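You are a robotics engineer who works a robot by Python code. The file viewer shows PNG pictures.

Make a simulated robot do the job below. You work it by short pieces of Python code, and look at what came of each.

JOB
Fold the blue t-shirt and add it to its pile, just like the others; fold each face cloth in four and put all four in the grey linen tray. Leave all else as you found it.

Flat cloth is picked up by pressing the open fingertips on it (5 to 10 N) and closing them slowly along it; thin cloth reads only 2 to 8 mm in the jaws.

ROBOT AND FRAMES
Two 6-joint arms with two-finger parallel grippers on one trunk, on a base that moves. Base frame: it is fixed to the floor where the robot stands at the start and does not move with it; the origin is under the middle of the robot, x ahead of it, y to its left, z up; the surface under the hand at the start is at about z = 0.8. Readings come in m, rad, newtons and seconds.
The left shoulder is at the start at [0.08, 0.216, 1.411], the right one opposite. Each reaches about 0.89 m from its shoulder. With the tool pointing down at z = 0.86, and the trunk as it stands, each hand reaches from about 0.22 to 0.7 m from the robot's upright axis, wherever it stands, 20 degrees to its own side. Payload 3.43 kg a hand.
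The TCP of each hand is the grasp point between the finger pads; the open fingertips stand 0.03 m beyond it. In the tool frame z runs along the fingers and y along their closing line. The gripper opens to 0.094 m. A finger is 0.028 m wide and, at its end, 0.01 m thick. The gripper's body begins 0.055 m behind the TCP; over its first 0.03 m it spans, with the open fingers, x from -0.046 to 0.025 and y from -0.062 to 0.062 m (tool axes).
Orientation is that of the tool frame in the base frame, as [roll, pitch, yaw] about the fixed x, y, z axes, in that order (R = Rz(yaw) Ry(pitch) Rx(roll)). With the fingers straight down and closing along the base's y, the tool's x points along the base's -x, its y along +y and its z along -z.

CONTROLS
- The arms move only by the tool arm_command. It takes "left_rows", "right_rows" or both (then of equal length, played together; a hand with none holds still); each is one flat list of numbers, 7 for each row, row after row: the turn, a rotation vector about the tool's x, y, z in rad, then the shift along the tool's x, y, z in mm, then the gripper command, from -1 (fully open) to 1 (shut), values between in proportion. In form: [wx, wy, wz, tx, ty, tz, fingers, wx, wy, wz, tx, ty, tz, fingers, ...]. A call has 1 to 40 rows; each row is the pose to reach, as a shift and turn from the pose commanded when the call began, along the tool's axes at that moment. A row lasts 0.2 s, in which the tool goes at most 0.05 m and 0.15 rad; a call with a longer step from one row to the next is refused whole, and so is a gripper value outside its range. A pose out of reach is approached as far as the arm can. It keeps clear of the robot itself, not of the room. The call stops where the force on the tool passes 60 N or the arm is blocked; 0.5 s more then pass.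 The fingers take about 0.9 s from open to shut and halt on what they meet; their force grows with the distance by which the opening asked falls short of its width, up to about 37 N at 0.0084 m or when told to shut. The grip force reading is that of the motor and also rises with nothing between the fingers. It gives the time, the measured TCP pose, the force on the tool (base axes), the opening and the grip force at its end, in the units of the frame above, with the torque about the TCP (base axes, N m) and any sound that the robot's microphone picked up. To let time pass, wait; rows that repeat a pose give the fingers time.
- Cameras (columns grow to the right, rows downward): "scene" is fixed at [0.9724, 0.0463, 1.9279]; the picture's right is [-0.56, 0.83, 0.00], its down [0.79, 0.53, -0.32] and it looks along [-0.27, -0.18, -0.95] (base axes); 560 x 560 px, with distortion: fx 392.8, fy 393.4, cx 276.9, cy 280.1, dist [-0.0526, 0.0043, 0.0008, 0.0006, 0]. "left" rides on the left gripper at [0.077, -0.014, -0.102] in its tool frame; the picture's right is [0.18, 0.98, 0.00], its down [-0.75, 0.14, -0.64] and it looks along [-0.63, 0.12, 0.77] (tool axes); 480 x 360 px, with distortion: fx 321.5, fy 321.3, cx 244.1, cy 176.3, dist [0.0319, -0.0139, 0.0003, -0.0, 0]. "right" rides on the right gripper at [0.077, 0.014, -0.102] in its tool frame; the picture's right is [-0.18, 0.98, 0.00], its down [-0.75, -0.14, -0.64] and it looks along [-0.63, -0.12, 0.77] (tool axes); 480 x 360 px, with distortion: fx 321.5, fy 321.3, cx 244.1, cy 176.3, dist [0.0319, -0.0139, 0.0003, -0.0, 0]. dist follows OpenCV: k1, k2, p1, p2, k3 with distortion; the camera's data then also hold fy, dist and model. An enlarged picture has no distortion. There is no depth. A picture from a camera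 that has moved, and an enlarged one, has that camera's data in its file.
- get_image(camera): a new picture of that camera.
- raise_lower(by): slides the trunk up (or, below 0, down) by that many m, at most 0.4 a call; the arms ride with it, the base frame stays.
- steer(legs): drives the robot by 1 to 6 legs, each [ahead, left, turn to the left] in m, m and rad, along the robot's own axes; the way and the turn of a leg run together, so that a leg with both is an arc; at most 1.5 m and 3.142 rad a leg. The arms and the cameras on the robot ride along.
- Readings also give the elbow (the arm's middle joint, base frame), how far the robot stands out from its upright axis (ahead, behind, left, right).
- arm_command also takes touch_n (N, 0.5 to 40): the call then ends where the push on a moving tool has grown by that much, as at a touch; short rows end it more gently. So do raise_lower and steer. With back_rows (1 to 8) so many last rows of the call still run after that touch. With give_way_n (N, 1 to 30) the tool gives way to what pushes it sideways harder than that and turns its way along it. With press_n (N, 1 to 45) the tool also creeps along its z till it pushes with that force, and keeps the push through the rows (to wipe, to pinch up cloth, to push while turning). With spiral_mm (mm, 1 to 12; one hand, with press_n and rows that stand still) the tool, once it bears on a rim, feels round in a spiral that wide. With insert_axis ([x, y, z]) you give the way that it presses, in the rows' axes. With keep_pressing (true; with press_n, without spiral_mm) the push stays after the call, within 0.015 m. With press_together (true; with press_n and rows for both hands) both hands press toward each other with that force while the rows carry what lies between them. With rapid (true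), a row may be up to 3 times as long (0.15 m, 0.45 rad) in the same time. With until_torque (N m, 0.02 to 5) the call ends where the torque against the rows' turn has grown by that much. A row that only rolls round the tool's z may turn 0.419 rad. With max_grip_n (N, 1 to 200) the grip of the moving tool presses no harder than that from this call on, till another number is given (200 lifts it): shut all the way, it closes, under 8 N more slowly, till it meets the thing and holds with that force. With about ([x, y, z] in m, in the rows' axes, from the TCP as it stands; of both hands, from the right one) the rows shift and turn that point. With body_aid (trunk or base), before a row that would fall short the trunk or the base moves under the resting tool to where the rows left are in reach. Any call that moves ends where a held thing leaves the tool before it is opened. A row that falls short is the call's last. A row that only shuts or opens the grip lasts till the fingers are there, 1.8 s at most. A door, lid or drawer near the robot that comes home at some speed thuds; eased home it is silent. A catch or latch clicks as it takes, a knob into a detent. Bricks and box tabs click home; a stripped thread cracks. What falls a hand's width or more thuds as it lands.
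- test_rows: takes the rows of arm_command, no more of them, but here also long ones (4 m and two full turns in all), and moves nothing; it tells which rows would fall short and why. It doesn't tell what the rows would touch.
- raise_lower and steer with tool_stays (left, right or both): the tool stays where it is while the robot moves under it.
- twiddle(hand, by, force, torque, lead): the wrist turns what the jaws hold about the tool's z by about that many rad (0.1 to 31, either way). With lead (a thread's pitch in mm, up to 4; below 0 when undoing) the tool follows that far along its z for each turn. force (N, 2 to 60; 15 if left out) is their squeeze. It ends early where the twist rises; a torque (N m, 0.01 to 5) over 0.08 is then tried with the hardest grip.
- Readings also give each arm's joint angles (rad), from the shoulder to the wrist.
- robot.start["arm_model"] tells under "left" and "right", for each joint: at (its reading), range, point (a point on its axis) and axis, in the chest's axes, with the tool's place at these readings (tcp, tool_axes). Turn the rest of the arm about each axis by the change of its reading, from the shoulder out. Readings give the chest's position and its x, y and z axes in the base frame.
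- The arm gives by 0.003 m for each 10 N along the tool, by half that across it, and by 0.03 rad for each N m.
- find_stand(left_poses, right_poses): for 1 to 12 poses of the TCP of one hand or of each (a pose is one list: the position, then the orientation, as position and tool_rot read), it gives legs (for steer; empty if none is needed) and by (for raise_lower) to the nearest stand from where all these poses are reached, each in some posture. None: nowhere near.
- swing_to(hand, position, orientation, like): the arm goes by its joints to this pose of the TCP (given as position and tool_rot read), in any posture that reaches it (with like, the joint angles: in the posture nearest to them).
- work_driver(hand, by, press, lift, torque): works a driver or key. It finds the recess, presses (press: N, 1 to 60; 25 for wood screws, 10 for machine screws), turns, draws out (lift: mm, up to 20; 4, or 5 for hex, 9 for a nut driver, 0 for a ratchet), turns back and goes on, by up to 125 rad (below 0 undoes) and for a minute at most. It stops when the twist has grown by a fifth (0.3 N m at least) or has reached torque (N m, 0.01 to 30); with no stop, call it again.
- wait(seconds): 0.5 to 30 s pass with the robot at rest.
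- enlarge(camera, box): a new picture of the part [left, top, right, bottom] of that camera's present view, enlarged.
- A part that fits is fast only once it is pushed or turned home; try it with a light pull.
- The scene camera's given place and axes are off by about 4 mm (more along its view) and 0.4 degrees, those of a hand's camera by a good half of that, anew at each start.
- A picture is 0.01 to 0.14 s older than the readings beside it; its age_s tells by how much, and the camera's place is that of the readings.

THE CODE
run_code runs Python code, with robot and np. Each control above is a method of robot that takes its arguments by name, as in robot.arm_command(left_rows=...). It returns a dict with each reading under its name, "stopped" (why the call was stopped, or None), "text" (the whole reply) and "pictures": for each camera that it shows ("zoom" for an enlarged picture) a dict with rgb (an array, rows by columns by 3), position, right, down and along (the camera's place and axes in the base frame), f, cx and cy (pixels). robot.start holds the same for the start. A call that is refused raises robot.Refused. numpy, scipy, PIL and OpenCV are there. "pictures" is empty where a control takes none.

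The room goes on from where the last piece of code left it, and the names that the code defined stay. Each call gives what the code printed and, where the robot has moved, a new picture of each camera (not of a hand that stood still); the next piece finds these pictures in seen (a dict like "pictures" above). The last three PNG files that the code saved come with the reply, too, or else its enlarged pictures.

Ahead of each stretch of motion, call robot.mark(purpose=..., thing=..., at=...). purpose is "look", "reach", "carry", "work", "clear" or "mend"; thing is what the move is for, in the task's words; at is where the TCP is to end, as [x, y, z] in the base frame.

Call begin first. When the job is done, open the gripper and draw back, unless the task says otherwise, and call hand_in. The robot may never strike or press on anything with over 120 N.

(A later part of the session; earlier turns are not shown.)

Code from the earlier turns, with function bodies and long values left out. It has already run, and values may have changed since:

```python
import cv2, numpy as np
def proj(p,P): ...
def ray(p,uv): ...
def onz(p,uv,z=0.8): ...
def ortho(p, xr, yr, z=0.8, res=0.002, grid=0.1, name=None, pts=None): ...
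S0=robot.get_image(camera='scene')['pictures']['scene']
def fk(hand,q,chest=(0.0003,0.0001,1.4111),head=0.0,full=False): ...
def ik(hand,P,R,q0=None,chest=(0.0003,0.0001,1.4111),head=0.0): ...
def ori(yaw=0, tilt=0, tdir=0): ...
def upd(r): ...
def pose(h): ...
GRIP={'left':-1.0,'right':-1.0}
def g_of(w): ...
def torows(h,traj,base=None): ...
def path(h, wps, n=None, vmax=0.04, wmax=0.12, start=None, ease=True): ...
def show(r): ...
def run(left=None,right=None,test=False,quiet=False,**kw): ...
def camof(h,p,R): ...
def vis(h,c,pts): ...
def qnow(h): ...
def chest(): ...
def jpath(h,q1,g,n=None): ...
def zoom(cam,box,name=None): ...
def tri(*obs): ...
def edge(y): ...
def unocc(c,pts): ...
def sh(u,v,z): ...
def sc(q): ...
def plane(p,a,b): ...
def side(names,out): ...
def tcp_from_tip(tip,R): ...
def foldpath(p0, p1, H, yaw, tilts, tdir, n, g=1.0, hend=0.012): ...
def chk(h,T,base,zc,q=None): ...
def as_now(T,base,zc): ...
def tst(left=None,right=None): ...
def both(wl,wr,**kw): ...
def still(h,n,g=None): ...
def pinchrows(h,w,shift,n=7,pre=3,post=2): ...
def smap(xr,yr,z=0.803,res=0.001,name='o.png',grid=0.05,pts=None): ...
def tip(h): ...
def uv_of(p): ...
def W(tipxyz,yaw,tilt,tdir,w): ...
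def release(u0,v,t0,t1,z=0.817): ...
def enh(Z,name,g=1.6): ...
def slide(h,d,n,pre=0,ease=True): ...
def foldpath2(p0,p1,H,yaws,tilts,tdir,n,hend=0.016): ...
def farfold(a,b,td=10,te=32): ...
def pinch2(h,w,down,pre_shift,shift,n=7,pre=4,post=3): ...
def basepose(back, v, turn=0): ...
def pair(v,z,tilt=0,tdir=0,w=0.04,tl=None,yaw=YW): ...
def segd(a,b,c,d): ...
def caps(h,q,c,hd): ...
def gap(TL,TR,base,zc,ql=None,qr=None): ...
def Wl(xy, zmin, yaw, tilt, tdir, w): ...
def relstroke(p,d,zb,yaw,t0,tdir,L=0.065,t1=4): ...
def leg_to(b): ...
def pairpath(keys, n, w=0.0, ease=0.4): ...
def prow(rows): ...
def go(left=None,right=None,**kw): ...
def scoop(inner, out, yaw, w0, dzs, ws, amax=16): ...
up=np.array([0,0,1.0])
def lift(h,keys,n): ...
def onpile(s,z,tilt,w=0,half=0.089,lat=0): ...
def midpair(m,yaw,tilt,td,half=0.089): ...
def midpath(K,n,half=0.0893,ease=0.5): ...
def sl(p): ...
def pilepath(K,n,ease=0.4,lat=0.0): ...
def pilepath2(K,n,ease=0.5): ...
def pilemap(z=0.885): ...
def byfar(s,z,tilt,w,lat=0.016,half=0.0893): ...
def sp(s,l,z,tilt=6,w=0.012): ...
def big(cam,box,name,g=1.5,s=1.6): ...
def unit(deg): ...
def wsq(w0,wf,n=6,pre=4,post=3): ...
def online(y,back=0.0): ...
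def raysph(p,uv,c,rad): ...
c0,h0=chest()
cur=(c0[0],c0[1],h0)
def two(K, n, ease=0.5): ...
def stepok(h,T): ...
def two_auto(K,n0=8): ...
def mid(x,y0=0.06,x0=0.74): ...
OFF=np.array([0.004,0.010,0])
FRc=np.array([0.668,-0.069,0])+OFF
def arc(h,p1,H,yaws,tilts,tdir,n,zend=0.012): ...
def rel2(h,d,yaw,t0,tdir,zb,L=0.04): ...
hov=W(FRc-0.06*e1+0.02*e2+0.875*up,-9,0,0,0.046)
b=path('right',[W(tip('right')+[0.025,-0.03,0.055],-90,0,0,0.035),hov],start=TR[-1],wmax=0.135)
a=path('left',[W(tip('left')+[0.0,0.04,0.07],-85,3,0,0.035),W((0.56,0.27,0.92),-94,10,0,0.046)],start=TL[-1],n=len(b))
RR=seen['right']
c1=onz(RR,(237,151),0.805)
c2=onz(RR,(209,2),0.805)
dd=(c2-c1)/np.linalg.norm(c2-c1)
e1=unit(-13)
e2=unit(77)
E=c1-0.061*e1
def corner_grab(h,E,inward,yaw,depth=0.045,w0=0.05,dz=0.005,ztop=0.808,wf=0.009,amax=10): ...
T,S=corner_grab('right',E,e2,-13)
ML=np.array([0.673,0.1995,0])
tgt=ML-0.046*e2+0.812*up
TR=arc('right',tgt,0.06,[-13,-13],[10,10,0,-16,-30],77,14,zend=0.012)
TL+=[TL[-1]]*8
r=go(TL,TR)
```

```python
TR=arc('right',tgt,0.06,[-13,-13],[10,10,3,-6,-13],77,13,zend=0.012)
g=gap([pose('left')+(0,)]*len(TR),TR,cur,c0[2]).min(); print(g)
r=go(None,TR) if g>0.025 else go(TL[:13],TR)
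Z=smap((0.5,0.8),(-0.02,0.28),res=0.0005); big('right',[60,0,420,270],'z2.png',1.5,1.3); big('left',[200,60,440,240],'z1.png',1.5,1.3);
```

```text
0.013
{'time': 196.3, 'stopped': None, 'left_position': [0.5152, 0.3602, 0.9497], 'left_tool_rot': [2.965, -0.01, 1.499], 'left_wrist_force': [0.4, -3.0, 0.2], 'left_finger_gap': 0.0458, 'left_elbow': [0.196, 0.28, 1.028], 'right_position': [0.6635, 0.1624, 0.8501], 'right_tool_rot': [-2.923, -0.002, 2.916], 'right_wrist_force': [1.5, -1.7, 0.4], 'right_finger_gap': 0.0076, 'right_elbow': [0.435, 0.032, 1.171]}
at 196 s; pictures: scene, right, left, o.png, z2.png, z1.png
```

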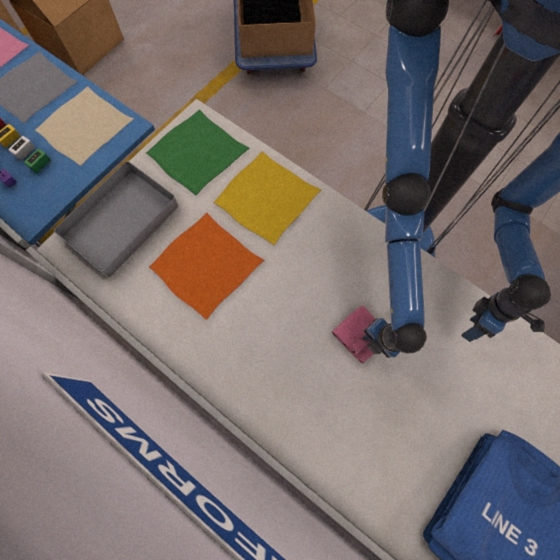

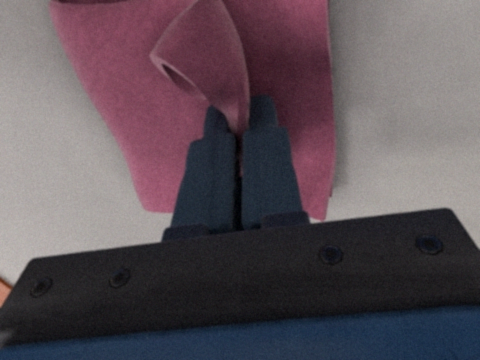

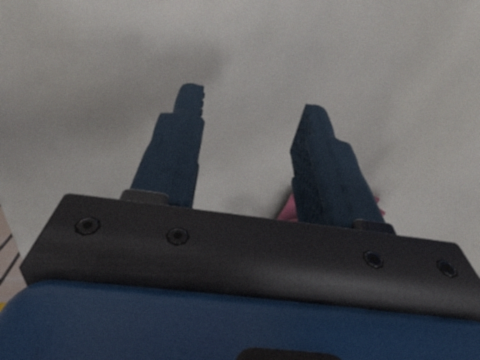

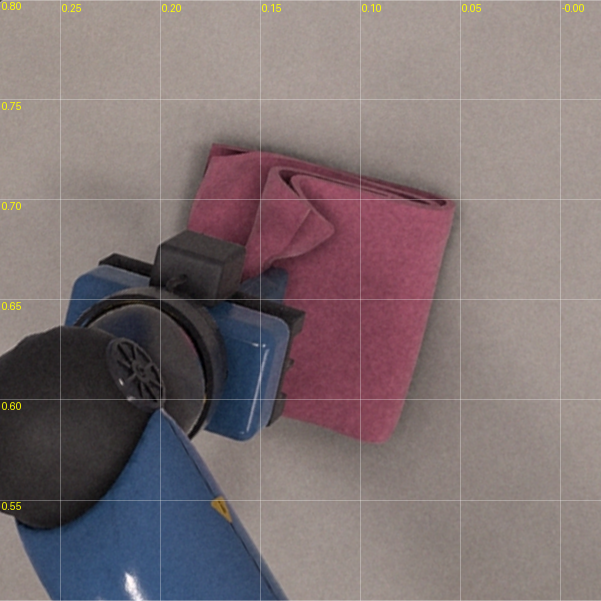

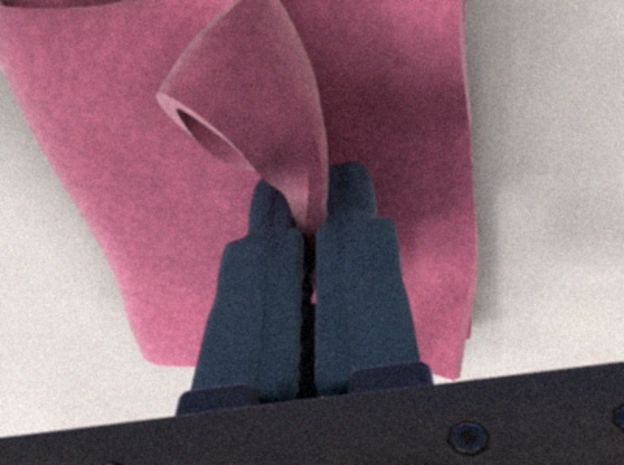

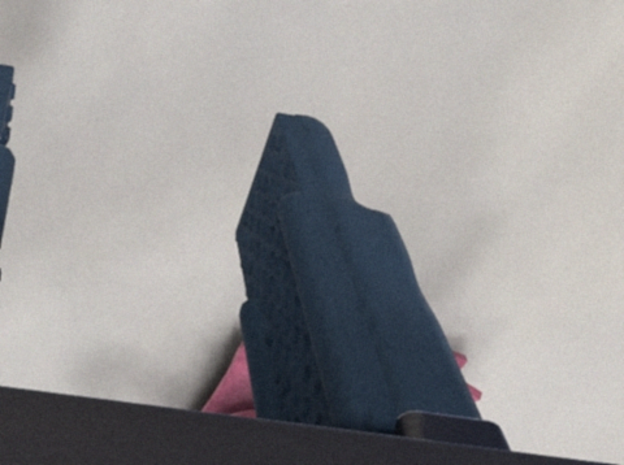

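```python
p=tip('right'); TR=[]
for s,w,z,t in [(0.006,0.018,0.822,-11),(0.014,0.034,0.823,-6),(0.022,0.034,0.8235,-1),(0.032,0.03,0.8235,3),(0.042,0.026,0.8235,6),(0.052,0.022,0.824,9),(0.055,0.022,0.842,9)]:
    TR.append(Wl(p+e2*s,z,-13,t,77,w))
E2=np.array([0.639,0.07,0])+np.array([0.005,0.009,0])
hov=W(E2+0.025*e2+0.875*up,-13,5,77,0.06)
TR+=path('right',[W(p+0.02*e2+0.055*up,-13,7,77,0.04),hov],start=TR[-1],n=6)
robot.mark(purpose='clear',thing='pink face cloth',at=[float(x) for x in hov[0]])
r=go(None,TR)
Z=smap((0.5,0.8),(-0.02,0.28),res=0.0005); big('right',[120,0,480,270],'z2.png',1.5,1.3);
```

```text
{'time': 199.4, 'stopped': None, 'left_position': [0.5153, 0.3604, 0.9496], 'left_tool_rot': [2.965, -0.01, 1.499], 'left_wrist_force': [1.2, -2.2, 1.3], 'left_finger_gap': 0.0458, 'left_elbow': [0.196, 0.28, 1.028], 'right_position': [0.6493, 0.1007, 0.9054], 'right_tool_rot': [3.058, 0.0, 2.915], 'right_wrist_force': [1.5, -1.4, -0.2], 'right_finger_gap': 0.0598, 'right_elbow': [0.361, -0.059, 1.074]}
at 199 s; pictures: scene, right, o.png, z2.png
```

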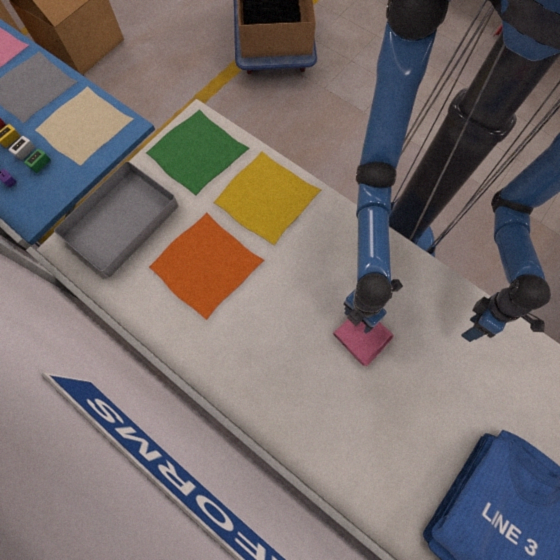

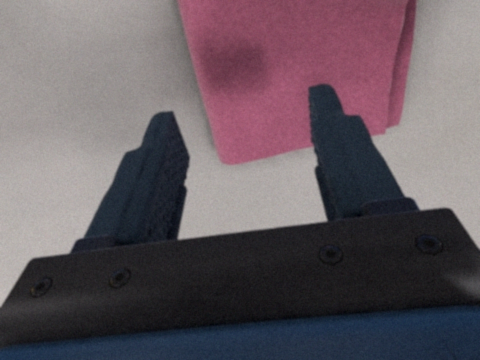

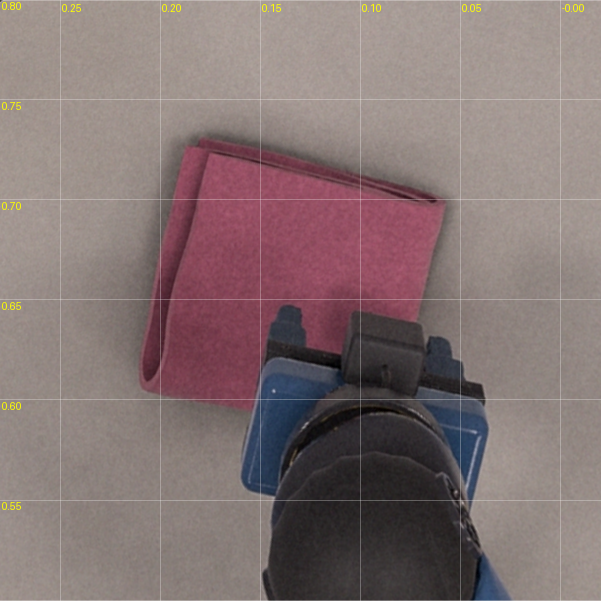

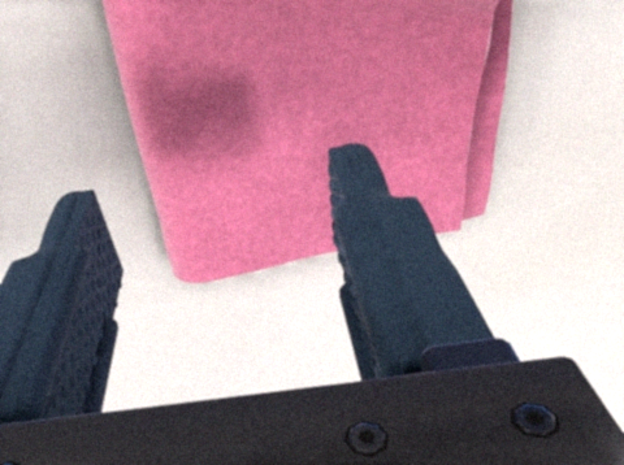

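```python
RR=seen['right']; c1=onz(RR,(221,160),0.809); c2=onz(RR,(178,1),0.809); dd=(c2-c1)/np.linalg.norm(c2-c1); az=np.degrees(np.arctan2(dd[1],dd[0]))-180; print(c1,az)
e1=unit(az); e2=unit(az+90); E=c1-0.061*e1; E[2]=0
T,S=corner_grab('right',E,e2,az,depth=0.05,w0=0.055,dz=0.009,ztop=0.813,wf=0.015,amax=14)
robot.mark(purpose='reach',thing='folded pink face cloth',at=[float(x) for x in S[0][0]])
r=go(None,T,quiet=True)
robot.mark(purpose='work',thing='folded pink face cloth',at=[float(x) for x in S[-1][0]])
r=go(None,S,press_n=8); print(r['right_gripper_force'],tip('right'))
big('right',[120,0,480,270],'z2.png',1.5,1.3); Z=smap((0.5,0.8),(-0.02,0.28),res=0.0005)
```

```text
[0.70779723 0.06421409 0.809     ] -14.08024634940682
{'time': 203.7, 'stopped': None, 'left_position': [0.5148, 0.3603, 0.9498], 'left_tool_rot': [2.964, -0.01, 1.499], 'left_wrist_force': [1.2, -3.0, 0.1], 'left_finger_gap': 0.0458, 'left_elbow': [0.196, 0.28, 1.028], 'right_position': [0.6586, 0.1139, 0.8395], 'right_tool_rot': [2.896, 0.004, 2.894], 'right_wrist_force': [1.4, -2.5, 9.0], 'right_finger_gap': 0.0147, 'right_elbow': [0.357, -0.067, 1.07]}
34.3 [0.66050038 0.12094298 0.81040043]
at 204 s; pictures: scene, right, z2.png, o.png
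```

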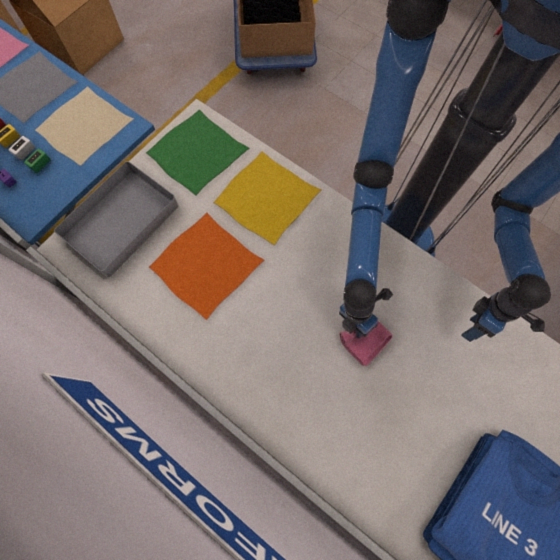

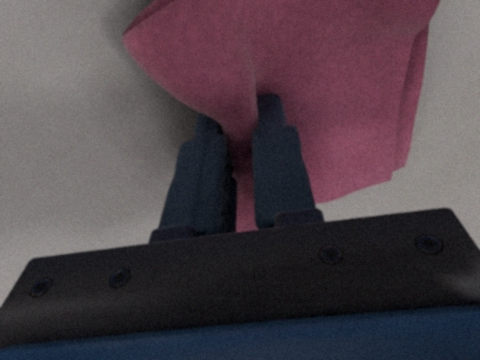

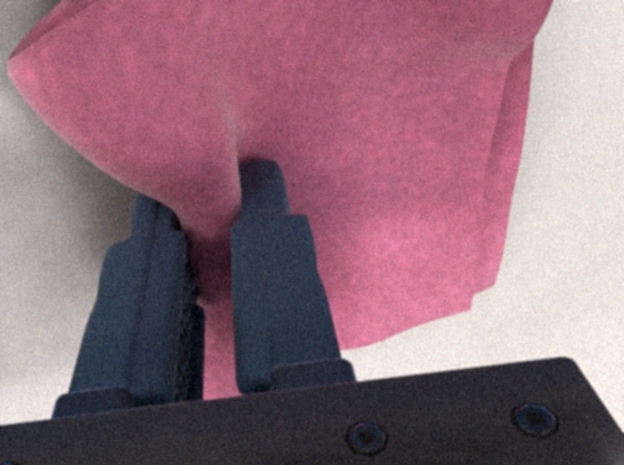

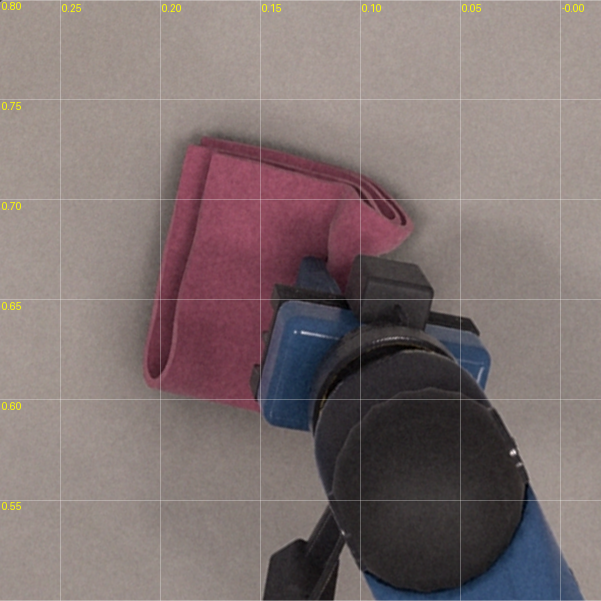

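```python
TA=-4.3; ta=unit(TA); tb=unit(TA+90); T0=np.array([0.612,-0.681,0])+np.array([0.004,0.008,0])
def tray(t,z,tilt,w=0,l=0.0): return W(T0+t*ta+l*tb+z*up,TA-90,tilt,TA,w)
b6=online(-0.37,-0.005)
layT=[tray(0.27,0.95,30),tray(0.285,0.90,32),tray(0.25,0.85,24),tray(0.215,0.82,17)]
qr0=np.array([0,.5,1.5,0,-1.6,1.5]); ql0=np.array([0,.0,1.9,0,-1.9,-1.5])
for zc in (1.33,1.30): print(zc,chk('right',layT,b6,zc,qr0))
YC=dict(nl=np.array([0.311,-0.22,0])+OFF,nr=np.array([0.294,-0.471,0])+OFF,fl=np.array([0.564,-0.237,0])+OFF,fr=np.array([0.548,-0.489,0])+OFF)
for yl,yr in ((-94,-94),(-94,86),(86,86)):
  for zc in (1.39,):
    a=[W(YC['nl']+0.02*ta-0.022*tb+0.803*up,yl,4,TA,0.046),W(YC['nl']+0.125*ta-0.022*tb+0.88*up,yl,6,TA,0),W(YC['fl']-0.04*ta-0.022*tb+0.82*up,yl,-25,TA,0)]
    b=[W(YC['nr']+0.02*ta+0.022*tb+0.803*up,yr,4,TA,0.046),W(YC['nr']+0.125*ta+0.022*tb+0.88*up,yr,6,TA,0),W(YC['fr']-0.04*ta+0.022*tb+0.82*up,yr,-25,TA,0)]
    print(yl,yr,zc,tst(as_now(a,b6,zc),as_now(b,b6,zc)))
```

```text
1.33 {'err': np.float64(0.0), 'elbow_z': np.float64(1.106), 'qmin': array([ 0.08,  0.81,  0.69,  0.03, -1.3 ,  1.48]), 'qmax': array([ 0.08,  0.85,  1.  ,  0.05, -1.07,  1.49])}
1.3 {'err': np.float64(0.0), 'elbow_z': np.float64(1.07), 'qmin': array([ 0.08,  0.79,  0.82,  0.02, -1.38,  1.49]), 'qmax': array([ 0.08,  0.85,  1.06,  0.04, -1.17,  1.49])}
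-94 -94 1.39 left hand would fall short: row 3 (row 3: joint 5 at its end (1 is at the shoulder); short by 0.06 m and 0.279 rad; the last pose is in reach with the trunk moved by 0.05 m; with body_aid the robot looks for a place from which the rows are in reach)
-94 86 1.39 left hand would fall short: row 3 (row 3: joint 5 at its end (1 is at the shoulder); short by 0.06 m and 0.262 rad; the last pose is in reach with the trunk moved by 0.05 m; with body_aid the robot looks for a place from which the rows are in reach)
86 86 1.39 left hand would fall short: row 1, 2, 3 (row 1: joint 6 at its end (1 is at the shoulder); short by 0.142 m and 1.868 rad; the last pose is in reach with the trunk moved by 0.05 m; with body_aid the robot looks for a place from which the rows are in reach)
at 204 s; pictures: scene
```

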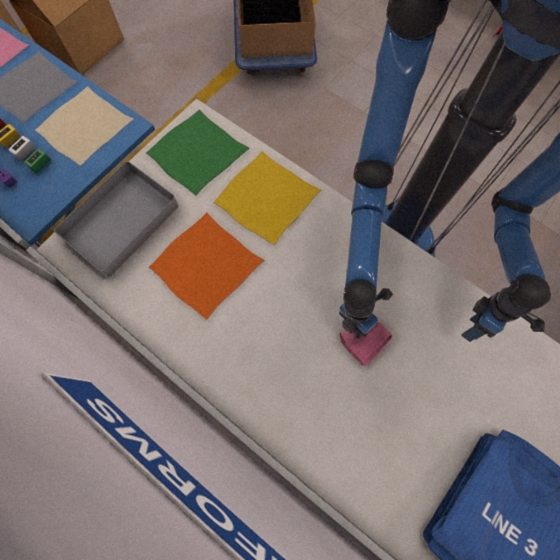

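```python
c0,h0=chest(); cur=(c0[0],c0[1],h0)
carry=as_now([tray(0.23,0.985,32)],b6,c0[2])[0]; p=tip('right')
TR=path('right',[W(p+0.012*e2+0.05*up,-16,14,70,0),W((0.70,0.04,0.94),-48,18,25,0),carry],wmax=0.13)
parkL=as_now([W((0.50,-0.19,0.955),-94,14,0,0.046)],b6,c0[2])[0]
TL=path('left',[parkL],n=len(TR)); TL=[pose('left')+(GRIP['left'],)]*6+path('left',[parkL],n=len(TR)-6)
print(len(TR),gap(TL,TR,cur,c0[2]).min(),stepok('right',TR))
robot.mark(purpose='carry',thing='folded pink face cloth',at=[float(x) for x in layT[-1][0]])
r=go(TL,TR)
big('right',[60,0,420,270],'z2.png',1.5,1.3); uv=proj(S0,tip('right')); big('scene',[uv[0]-45,uv[1]-45,uv[0]+45,uv[1]+45],'z1.png',1.3,1.2);
```

```text
17 0.158 True
{'time': 207.7, 'stopped': None, 'left_position': [0.5224, 0.2619, 0.9835], 'left_tool_rot': [2.899, -0.026, 1.51], 'left_wrist_force': [0.4, -1.6, 0.3], 'left_finger_gap': 0.0458, 'left_elbow': [0.195, 0.295, 1.028], 'right_position': [0.8594, -0.2354, 1.0065], 'right_tool_rot': [2.588, 0.005, 1.506], 'right_wrist_force': [1.2, 1.0, -2.9], 'right_finger_gap': 0.012, 'right_elbow': [0.442, -0.178, 1.121]}
at 208 s; pictures: scene, right, left, z2.png, z1.png
```

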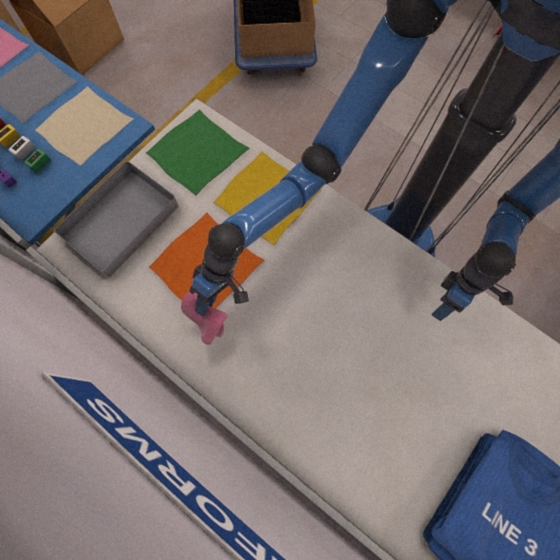

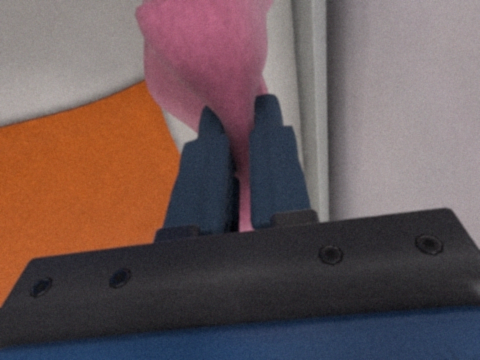

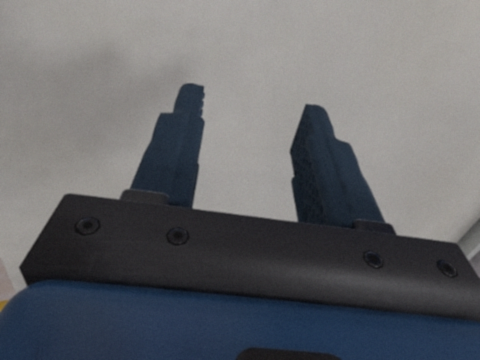

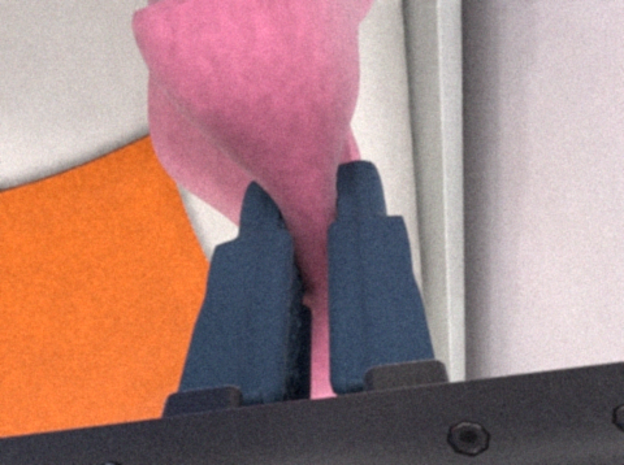

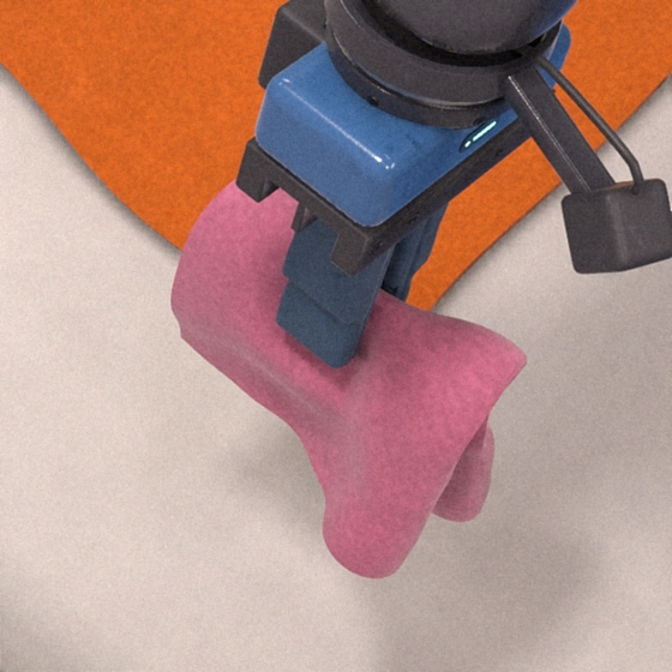

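```python
r=upd(robot.steer(legs=[leg_to(b6)])); show(r); c0,h0=chest(); cur=(c0[0],c0[1],h0); print(cur)
def tl_(p): d=np.array(p)-T0; return np.round([d@ta,d@tb,p[2]],4)
print(tl_(tip('right')))
RR=robot.get_image(camera='right')['pictures']['right']
uv=proj(S0,tip('right')); ZZ=big('scene',[uv[0]-40,uv[1]-60,uv[0]+100,uv[1]+80],'z1.png',1.3,1.2);
print('tip in scene',proj(ZZ,tip('right'))*1.2)
```

```text
{'time': 212.2, 'stopped': None, 'left_position': [0.493, -0.1896, 0.9832], 'left_tool_rot': [2.899, -0.023, 1.508], 'left_wrist_force': [0.5, -1.8, -0.5], 'left_finger_gap': 0.0458, 'left_elbow': [0.165, -0.155, 1.028], 'right_position': [0.8284, -0.6879, 1.0061], 'right_tool_rot': [2.587, 0.005, 1.498], 'right_wrist_force': [1.5, 1.0, -1.4], 'right_finger_gap': 0.012, 'right_elbow': [0.41, -0.629, 1.121]}
(np.float64(0.1055), np.float64(-0.3701), -0.0763730754671377)
[0.2287 0.001  0.9806]
tip in scene [200.99002047 294.69005827]
at 212 s; pictures: scene, right, left, z1.png
```

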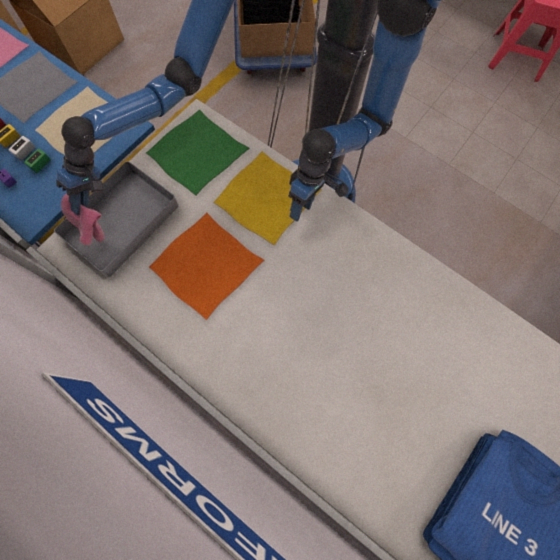

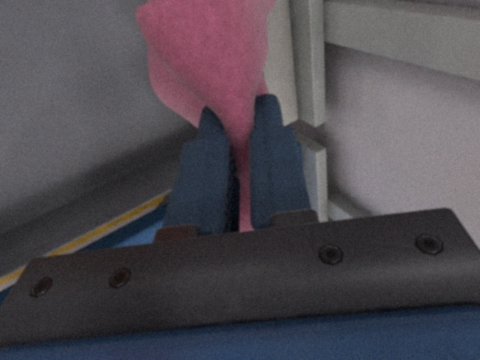

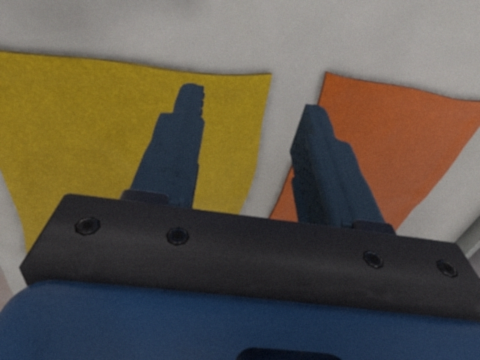

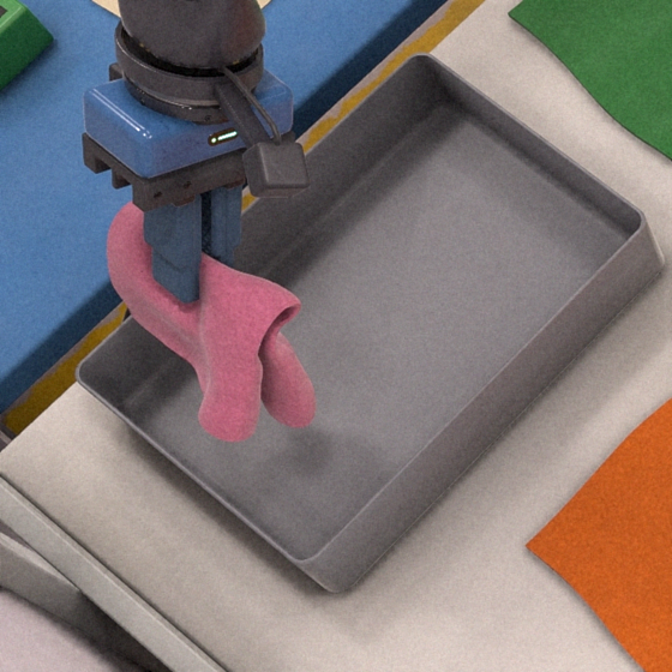

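```python
LL=robot.get_image(camera='left')['pictures']['left']; print(onz(LL,(271,74),0.804)[:2]-[0.564,-0.237],onz(LL,(326,72),0.804)[:2]-[0.621,-0.236])
r=upd(robot.raise_lower(by=-0.05)); c0,h0=chest(); cur=(c0[0],c0[1],h0)
TR=path('right',[tray(0.258,0.905,42),tray(0.252,0.872,40),tray(0.228,0.84,30),tray(0.208,0.82,18)],vmax=0.02,wmax=0.09)
print(len(TR)); r=go(None,TR)
def trayview(n='z1.png'): return big('scene',[45,150,195,300],n,1.3,1.3)
trayview(); big('right',[60,0,420,270],'z2.png',1.5,1.3);
```

```text
[0.00517614 0.00917117] [0.00479195 0.01094394]
11
{'time': 216.2, 'stopped': None, 'left_position': [0.4929, -0.1884, 0.933], 'left_tool_rot': [2.899, -0.021, 1.508], 'left_wrist_force': [0.0, -3.0, -0.5], 'left_finger_gap': 0.0458, 'left_elbow': [0.166, -0.155, 0.978], 'right_position': [0.8159, -0.6876, 0.8506], 'right_tool_rot': [2.815, 0.0, 1.494], 'right_wrist_force': [3.4, -0.2, 3.4], 'right_finger_gap': 0.012, 'right_elbow': [0.44, -0.633, 1.101]}
at 216 s; pictures: scene, right, left, z1.png, z2.png
```

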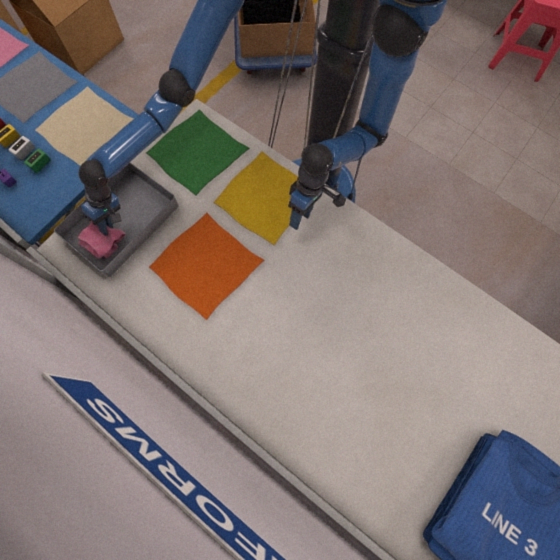

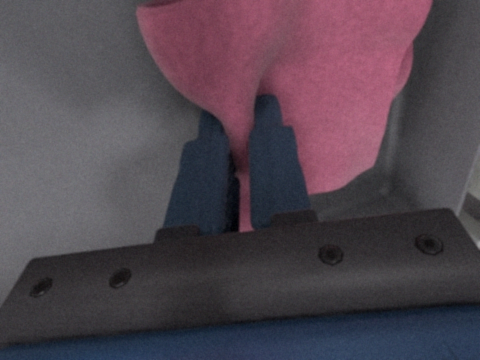

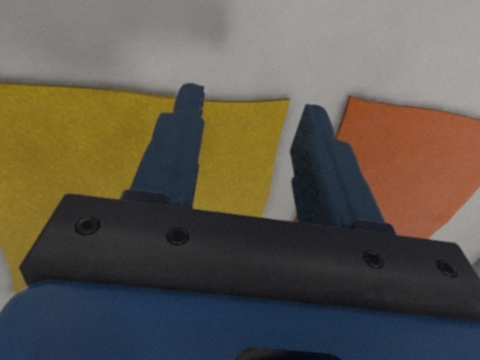

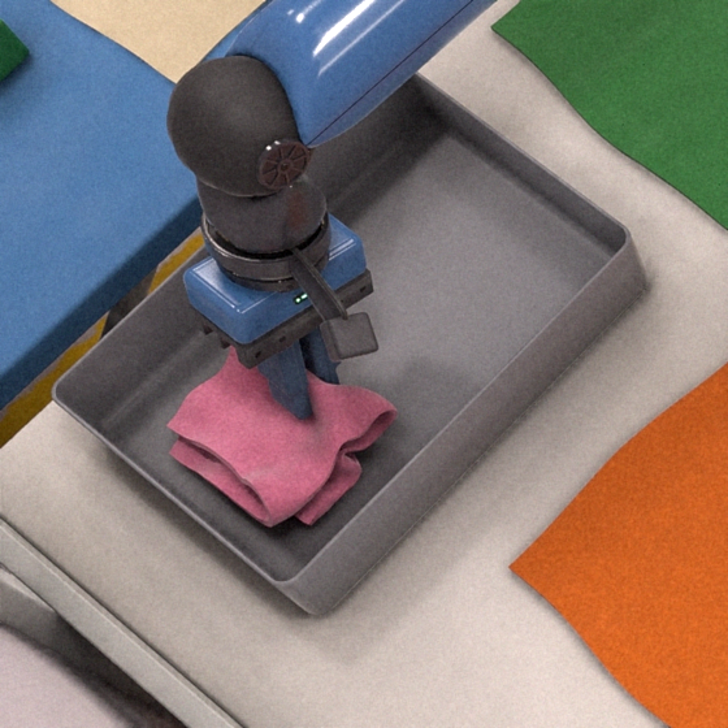

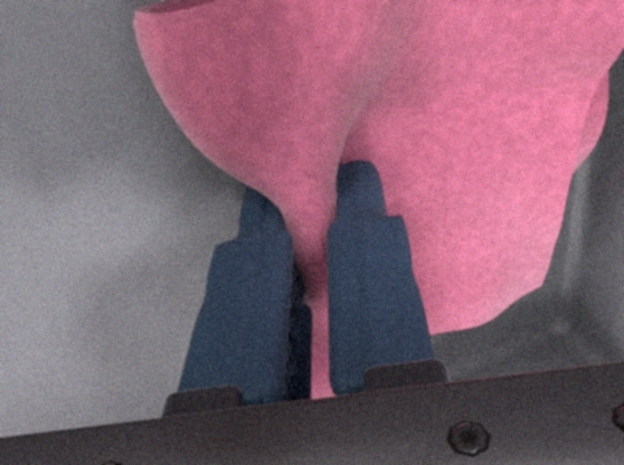

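```python
Z=big('scene',[70,205,135,270],'z1.png',1.3,1.4)
print([tl_(onz(Z,(q[0]/1.4,q[1]/1.4),0.805)+OFF) for q in [(400,600)]], tl_(tip('right')))
```

```text
[array([0.2745, 0.0401, 0.805 ])] [2.101e-01 4.000e-04 8.222e-01]
at 216 s; pictures: z1.png
```

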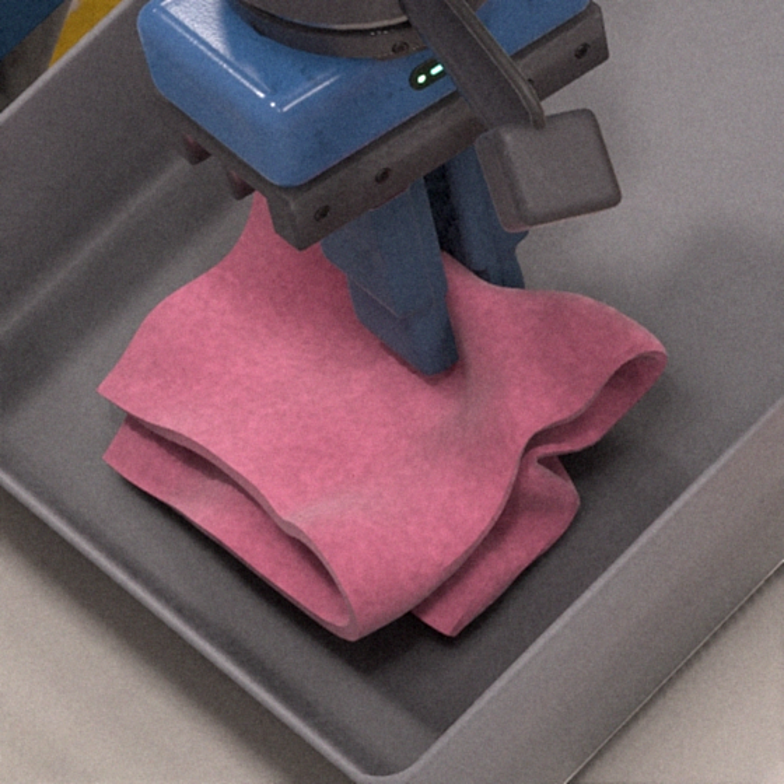

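```python
TR=[tray(0.205,0.824,16),tray(0.197,0.826,13),tray(0.189,0.824,10),tray(0.186,0.821,8)]
TR+=[tray(0.183,0.821,7,0.026),tray(0.176,0.822,6,0.042),tray(0.172,0.826,6,0.05),tray(0.17,0.845,7,0.05),tray(0.162,0.878,10,0.05),tray(0.145,0.905,13,0.048),tray(0.125,0.92,15,0.046)]
robot.mark(purpose='clear',thing='folded pink face cloth',at=[float(x) for x in TR[-1][0]])
r=go(None,TR)
Z=big('scene',[70,195,145,270],'z1.png',1.3,1.4)
def traymap(z=0.815,name='o.png'): return smap((0.58,0.96),(-0.85,-0.54),z=z,res=0.0006,name=name)
traymap();
```

```text
{'time': 219.0, 'stopped': None, 'left_position': [0.4932, -0.1887, 0.9328], 'left_tool_rot': [2.899, -0.021, 1.508], 'left_wrist_force': [-0.5, -1.8, -2.4], 'left_finger_gap': 0.0458, 'left_elbow': [0.165, -0.155, 0.978], 'right_position': [0.7329, -0.682, 0.9471], 'right_tool_rot': [2.895, -0.005, 1.501], 'right_wrist_force': [0.4, 1.2, -1.4], 'right_finger_gap': 0.0455, 'right_elbow': [0.382, -0.627, 1.048]}
at 219 s; pictures: scene, right, z1.png, o.png
```

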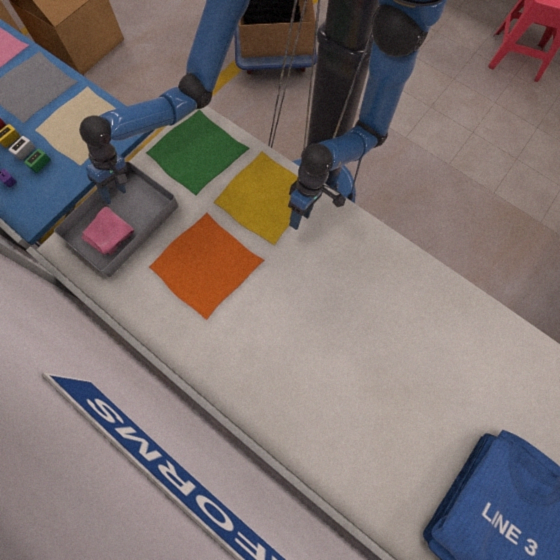

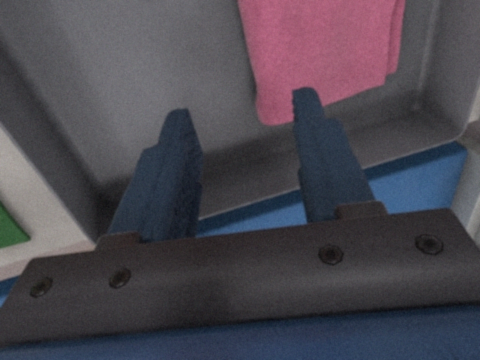

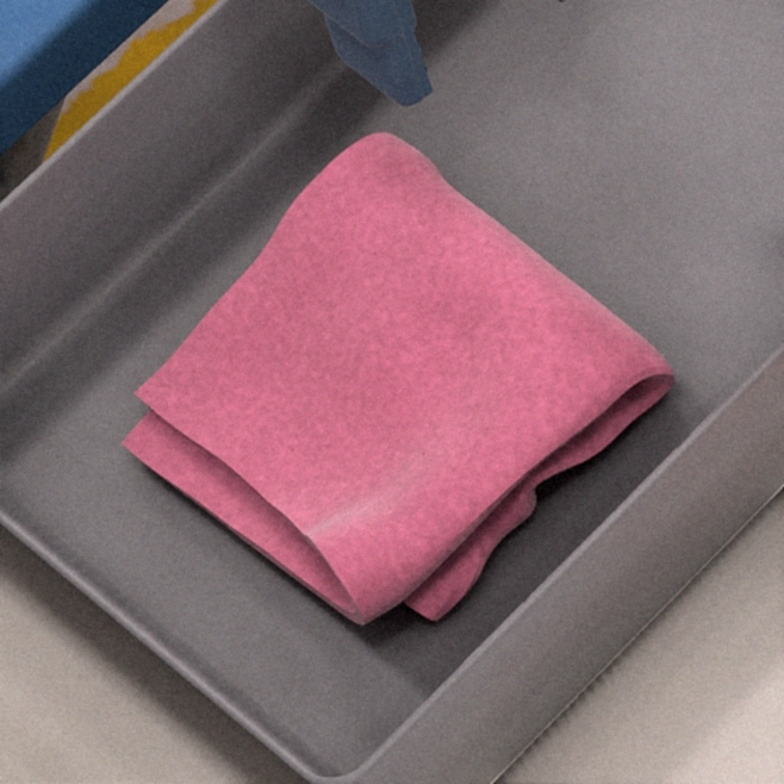

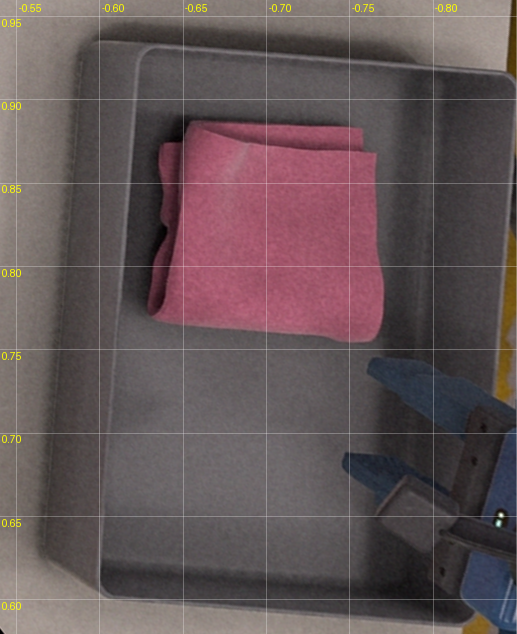

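```python
def fix(p):
    q=dict(p); q['position']=np.array(p['position'])+OFF; return q
OFF=np.array([0.005,0.010,0])
RR=robot.get_image(camera='right')['pictures']['right']; ZR=big('right',[230,0,430,150],'z2.png',1.5,1.5)
print('top corner',tri((fix(Z),(135/1.4,393/1.4)),(RR,(385,82))),'second',tri((fix(Z),(123/1.4,444/1.4)),(RR,(396,71))))
YC=dict(nl=np.array([0.311,-0.22,0])+OFF,nr=np.array([0.294,-0.471,0])+OFF,fl=np.array([0.564,-0.237,0])+OFF,fr=np.array([0.548,-0.489,0])+OFF)
for zc in (1.34,1.39,1.44):
  for te in (10,20):
    a=[W(YC['fl']-0.02*ta-0.022*tb+0.803*up,-94,-4,TA,0.046),W(YC['nl']+0.125*ta-0.022*tb+0.88*up,-94,12,TA,0),W(YC['nl']+0.04*ta-0.022*tb+0.82*up,-94,te,TA,0),W(YC['nl']+0.0*ta-0.022*tb+0.82*up,-94,0,TA,0.03)]
    b=[W(YC['fr']-0.02*ta+0.022*tb+0.803*up,-94,-4,TA,0.046),W(YC['nr']+0.125*ta+0.022*tb+0.88*up,-94,12,TA,0),W(YC['nr']+0.04*ta+0.022*tb+0.82*up,-94,te,TA,0),W(YC['nr']+0.0*ta+0.022*tb+0.82*up,-94,0,TA,0.03)]
    print('toward',zc,te,tst(as_now(a,cur,zc),as_now(b,cur,zc))[:130])
```

```text
top corner (array([ 0.8735, -0.7491,  0.8211]), [0.0009, 0.0009]) second (array([ 0.8878, -0.7465,  0.8136]), [0.0003, 0.0003])
toward 1.34 10 every row is in reach
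toward 1.34 20 right hand would fall short: row 3 (row 3: the arm would meet the robot's body; short by 0.005 m and 0.0 rad; another posture of t
toward 1.39 10 every row is in reach
toward 1.39 20 right hand would fall short: row 3 (row 3: the arm would meet the robot's body; short by 0.005 m and 0.0 rad; another posture of t
toward 1.44 10 every row is in reach
toward 1.44 20 right hand would fall short: row 3 (row 3: the arm would meet the robot's body; short by 0.005 m and 0.0 rad; another posture of t
at 219 s; pictures: scene, z2.png
```

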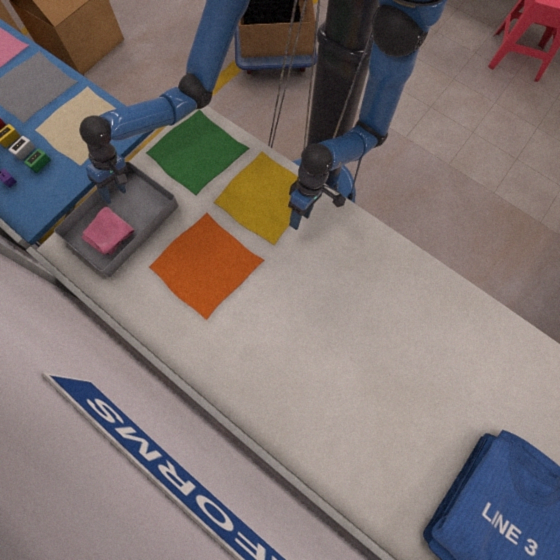

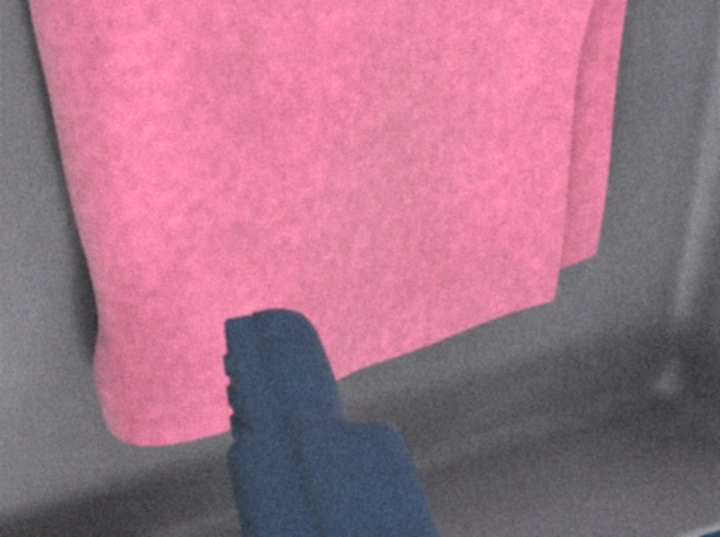

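```python
def nrmz(v): return v/np.linalg.norm(v)
def azi(v): return float(np.degrees(np.arctan2(v[1],v[0])))
def plan1(C,inset=0.022,depth=0.04):
    e1=nrmz(C['fl']+C['fr']-C['nl']-C['nr']); az=azi(e1)
    en=nrmz(C['nr']-C['nl']); ef=nrmz(C['fr']-C['fl'])
    EL=C['nl']+inset*en; ER=C['nr']-inset*en
    SL=scoop(EL+depth*e1+0.8055*up,-e1,az-90,0.046,0.003,wsq(0.046,0.007,pre=3),amax=8)
    SR=scoop(ER+depth*e1+0.8055*up,-e1,az-90,0.046,0.003,wsq(0.046,0.007,pre=3),amax=8)
    return dict(e1=e1,az=az,SL=SL,SR=SR,tl=C['fl']+inset*ef-depth*e1+0.808*up,tr=C['fr']-inset*ef-depth*e1+0.808*up)
def above(w,dz): return (w[0]+dz*up,w[1],w[2])
F=plan1(YC); print(F['az'])
robot.mark(purpose='reach',thing='yellow face cloth',at=[float(x) for x in F['SL'][0][0]])
r=upd(robot.raise_lower(by=0.08)); c0,h0=chest(); cur=(c0[0],c0[1],h0)
TL,TR=both([above(F['SL'][0],0.05),above(F['SL'][0],0.012)],[W((0.52,-0.54,0.93),-94,8,0,0.046),above(F['SR'][0],0.05),above(F['SR'][0],0.012)])
print(len(TL),gap(TL,TR,cur,c0[2]).min())
r=go(TL,TR)
```

```text
-3.949064640966463
17 0.053
{'time': 225.0, 'stopped': None, 'left_position': [0.3297, -0.2337, 0.8472], 'left_tool_rot': [3.079, 0.0, 1.501], 'left_wrist_force': [2.7, -2.9, 0.8], 'left_finger_gap': 0.0458, 'left_elbow': [0.05, -0.064, 1.103], 'right_position': [0.3169, -0.439, 0.8447], 'right_tool_rot': [3.081, 0.003, 1.494], 'right_wrist_force': [2.1, 0.2, -1.8], 'right_finger_gap': 0.0455, 'right_elbow': [0.092, -0.675, 1.074]}
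at 225 s; pictures: scene, right, left
```

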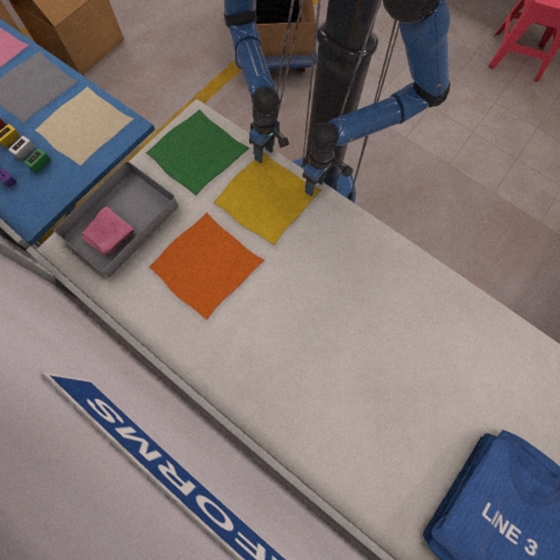

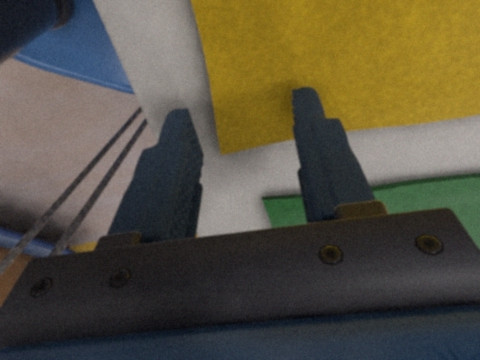

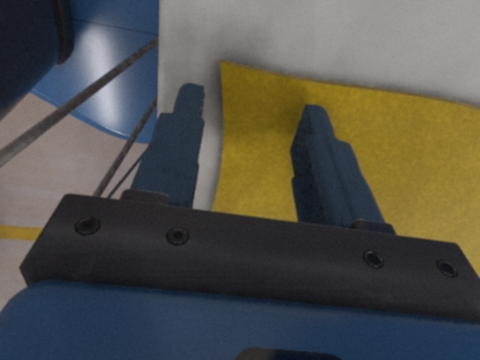

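```python
def do_scoop1(F,name):
    robot.mark(purpose='work',thing=name,at=[float(x) for x in F['SL'][-1][0]])
    r=go([above(F['SL'][0],0.003)]+F['SL'],[above(F['SR'][0],0.003)]+F['SR'],press_n=8,quiet=True)
    print('gaps',r['left_finger_gap'],r['right_finger_gap'],r['left_gripper_force'],r['right_gripper_force'],tip('left'),tip('right'))
    return 0.0032<r['left_finger_gap']<0.008 and 0.0032<r['right_finger_gap']<0.008
def do_fold1(F,name,tilts):
    for k in range(6):
        tt=[tilts[0]]+[t+2.5*k for t in tilts[1:]]
        TL=arc('left',F['tl'],0.066,[F['az']-90]*2,tt,F['az'],13,zend=0.011); TR=arc('right',F['tr'],0.066,[F['az']-90]*2,tt,F['az'],13,zend=0.011)
        if tst(TL,TR).startswith('every'): break
    print(tt); F['tend']=tt[-1]
    robot.mark(purpose='work',thing=name,at=[float(x) for x in TL[-1][0]])
    return go(TL,TR)
if do_scoop1(F,'yellow face cloth'):
    r=do_fold1(F,'yellow face cloth',[8,9,4,-6,-16])
    Z=smap((0.27,0.62),(-0.53,-0.18),res=0.0006)
```

```text
gaps 0.0069 0.0043 19.4 36.8 [ 0.3506707  -0.23545349  0.80417956] [ 0.33690976 -0.44073915  0.80291312]
[8, 9.0, 4.0, -6.0, -16.0]
{'time': 231.8, 'stopped': None, 'left_position': [0.5365, -0.2474, 0.8447], 'left_tool_rot': [-2.868, -0.003, 1.501], 'left_wrist_force': [1.0, -4.1, 1.3], 'left_finger_gap': 0.0043, 'left_elbow': [0.2811, -0.179, 1.065], 'right_position': [0.524, -0.4563, 0.843], 'right_tool_rot': [-2.861, -0.004, 1.501], 'right_wrist_force': [2.5, 2.0, -0.5], 'right_finger_gap': 0.0042, 'right_elbow': [0.277, -0.556, 1.074]}
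at 232 s; pictures: scene, right, left, o.png
```

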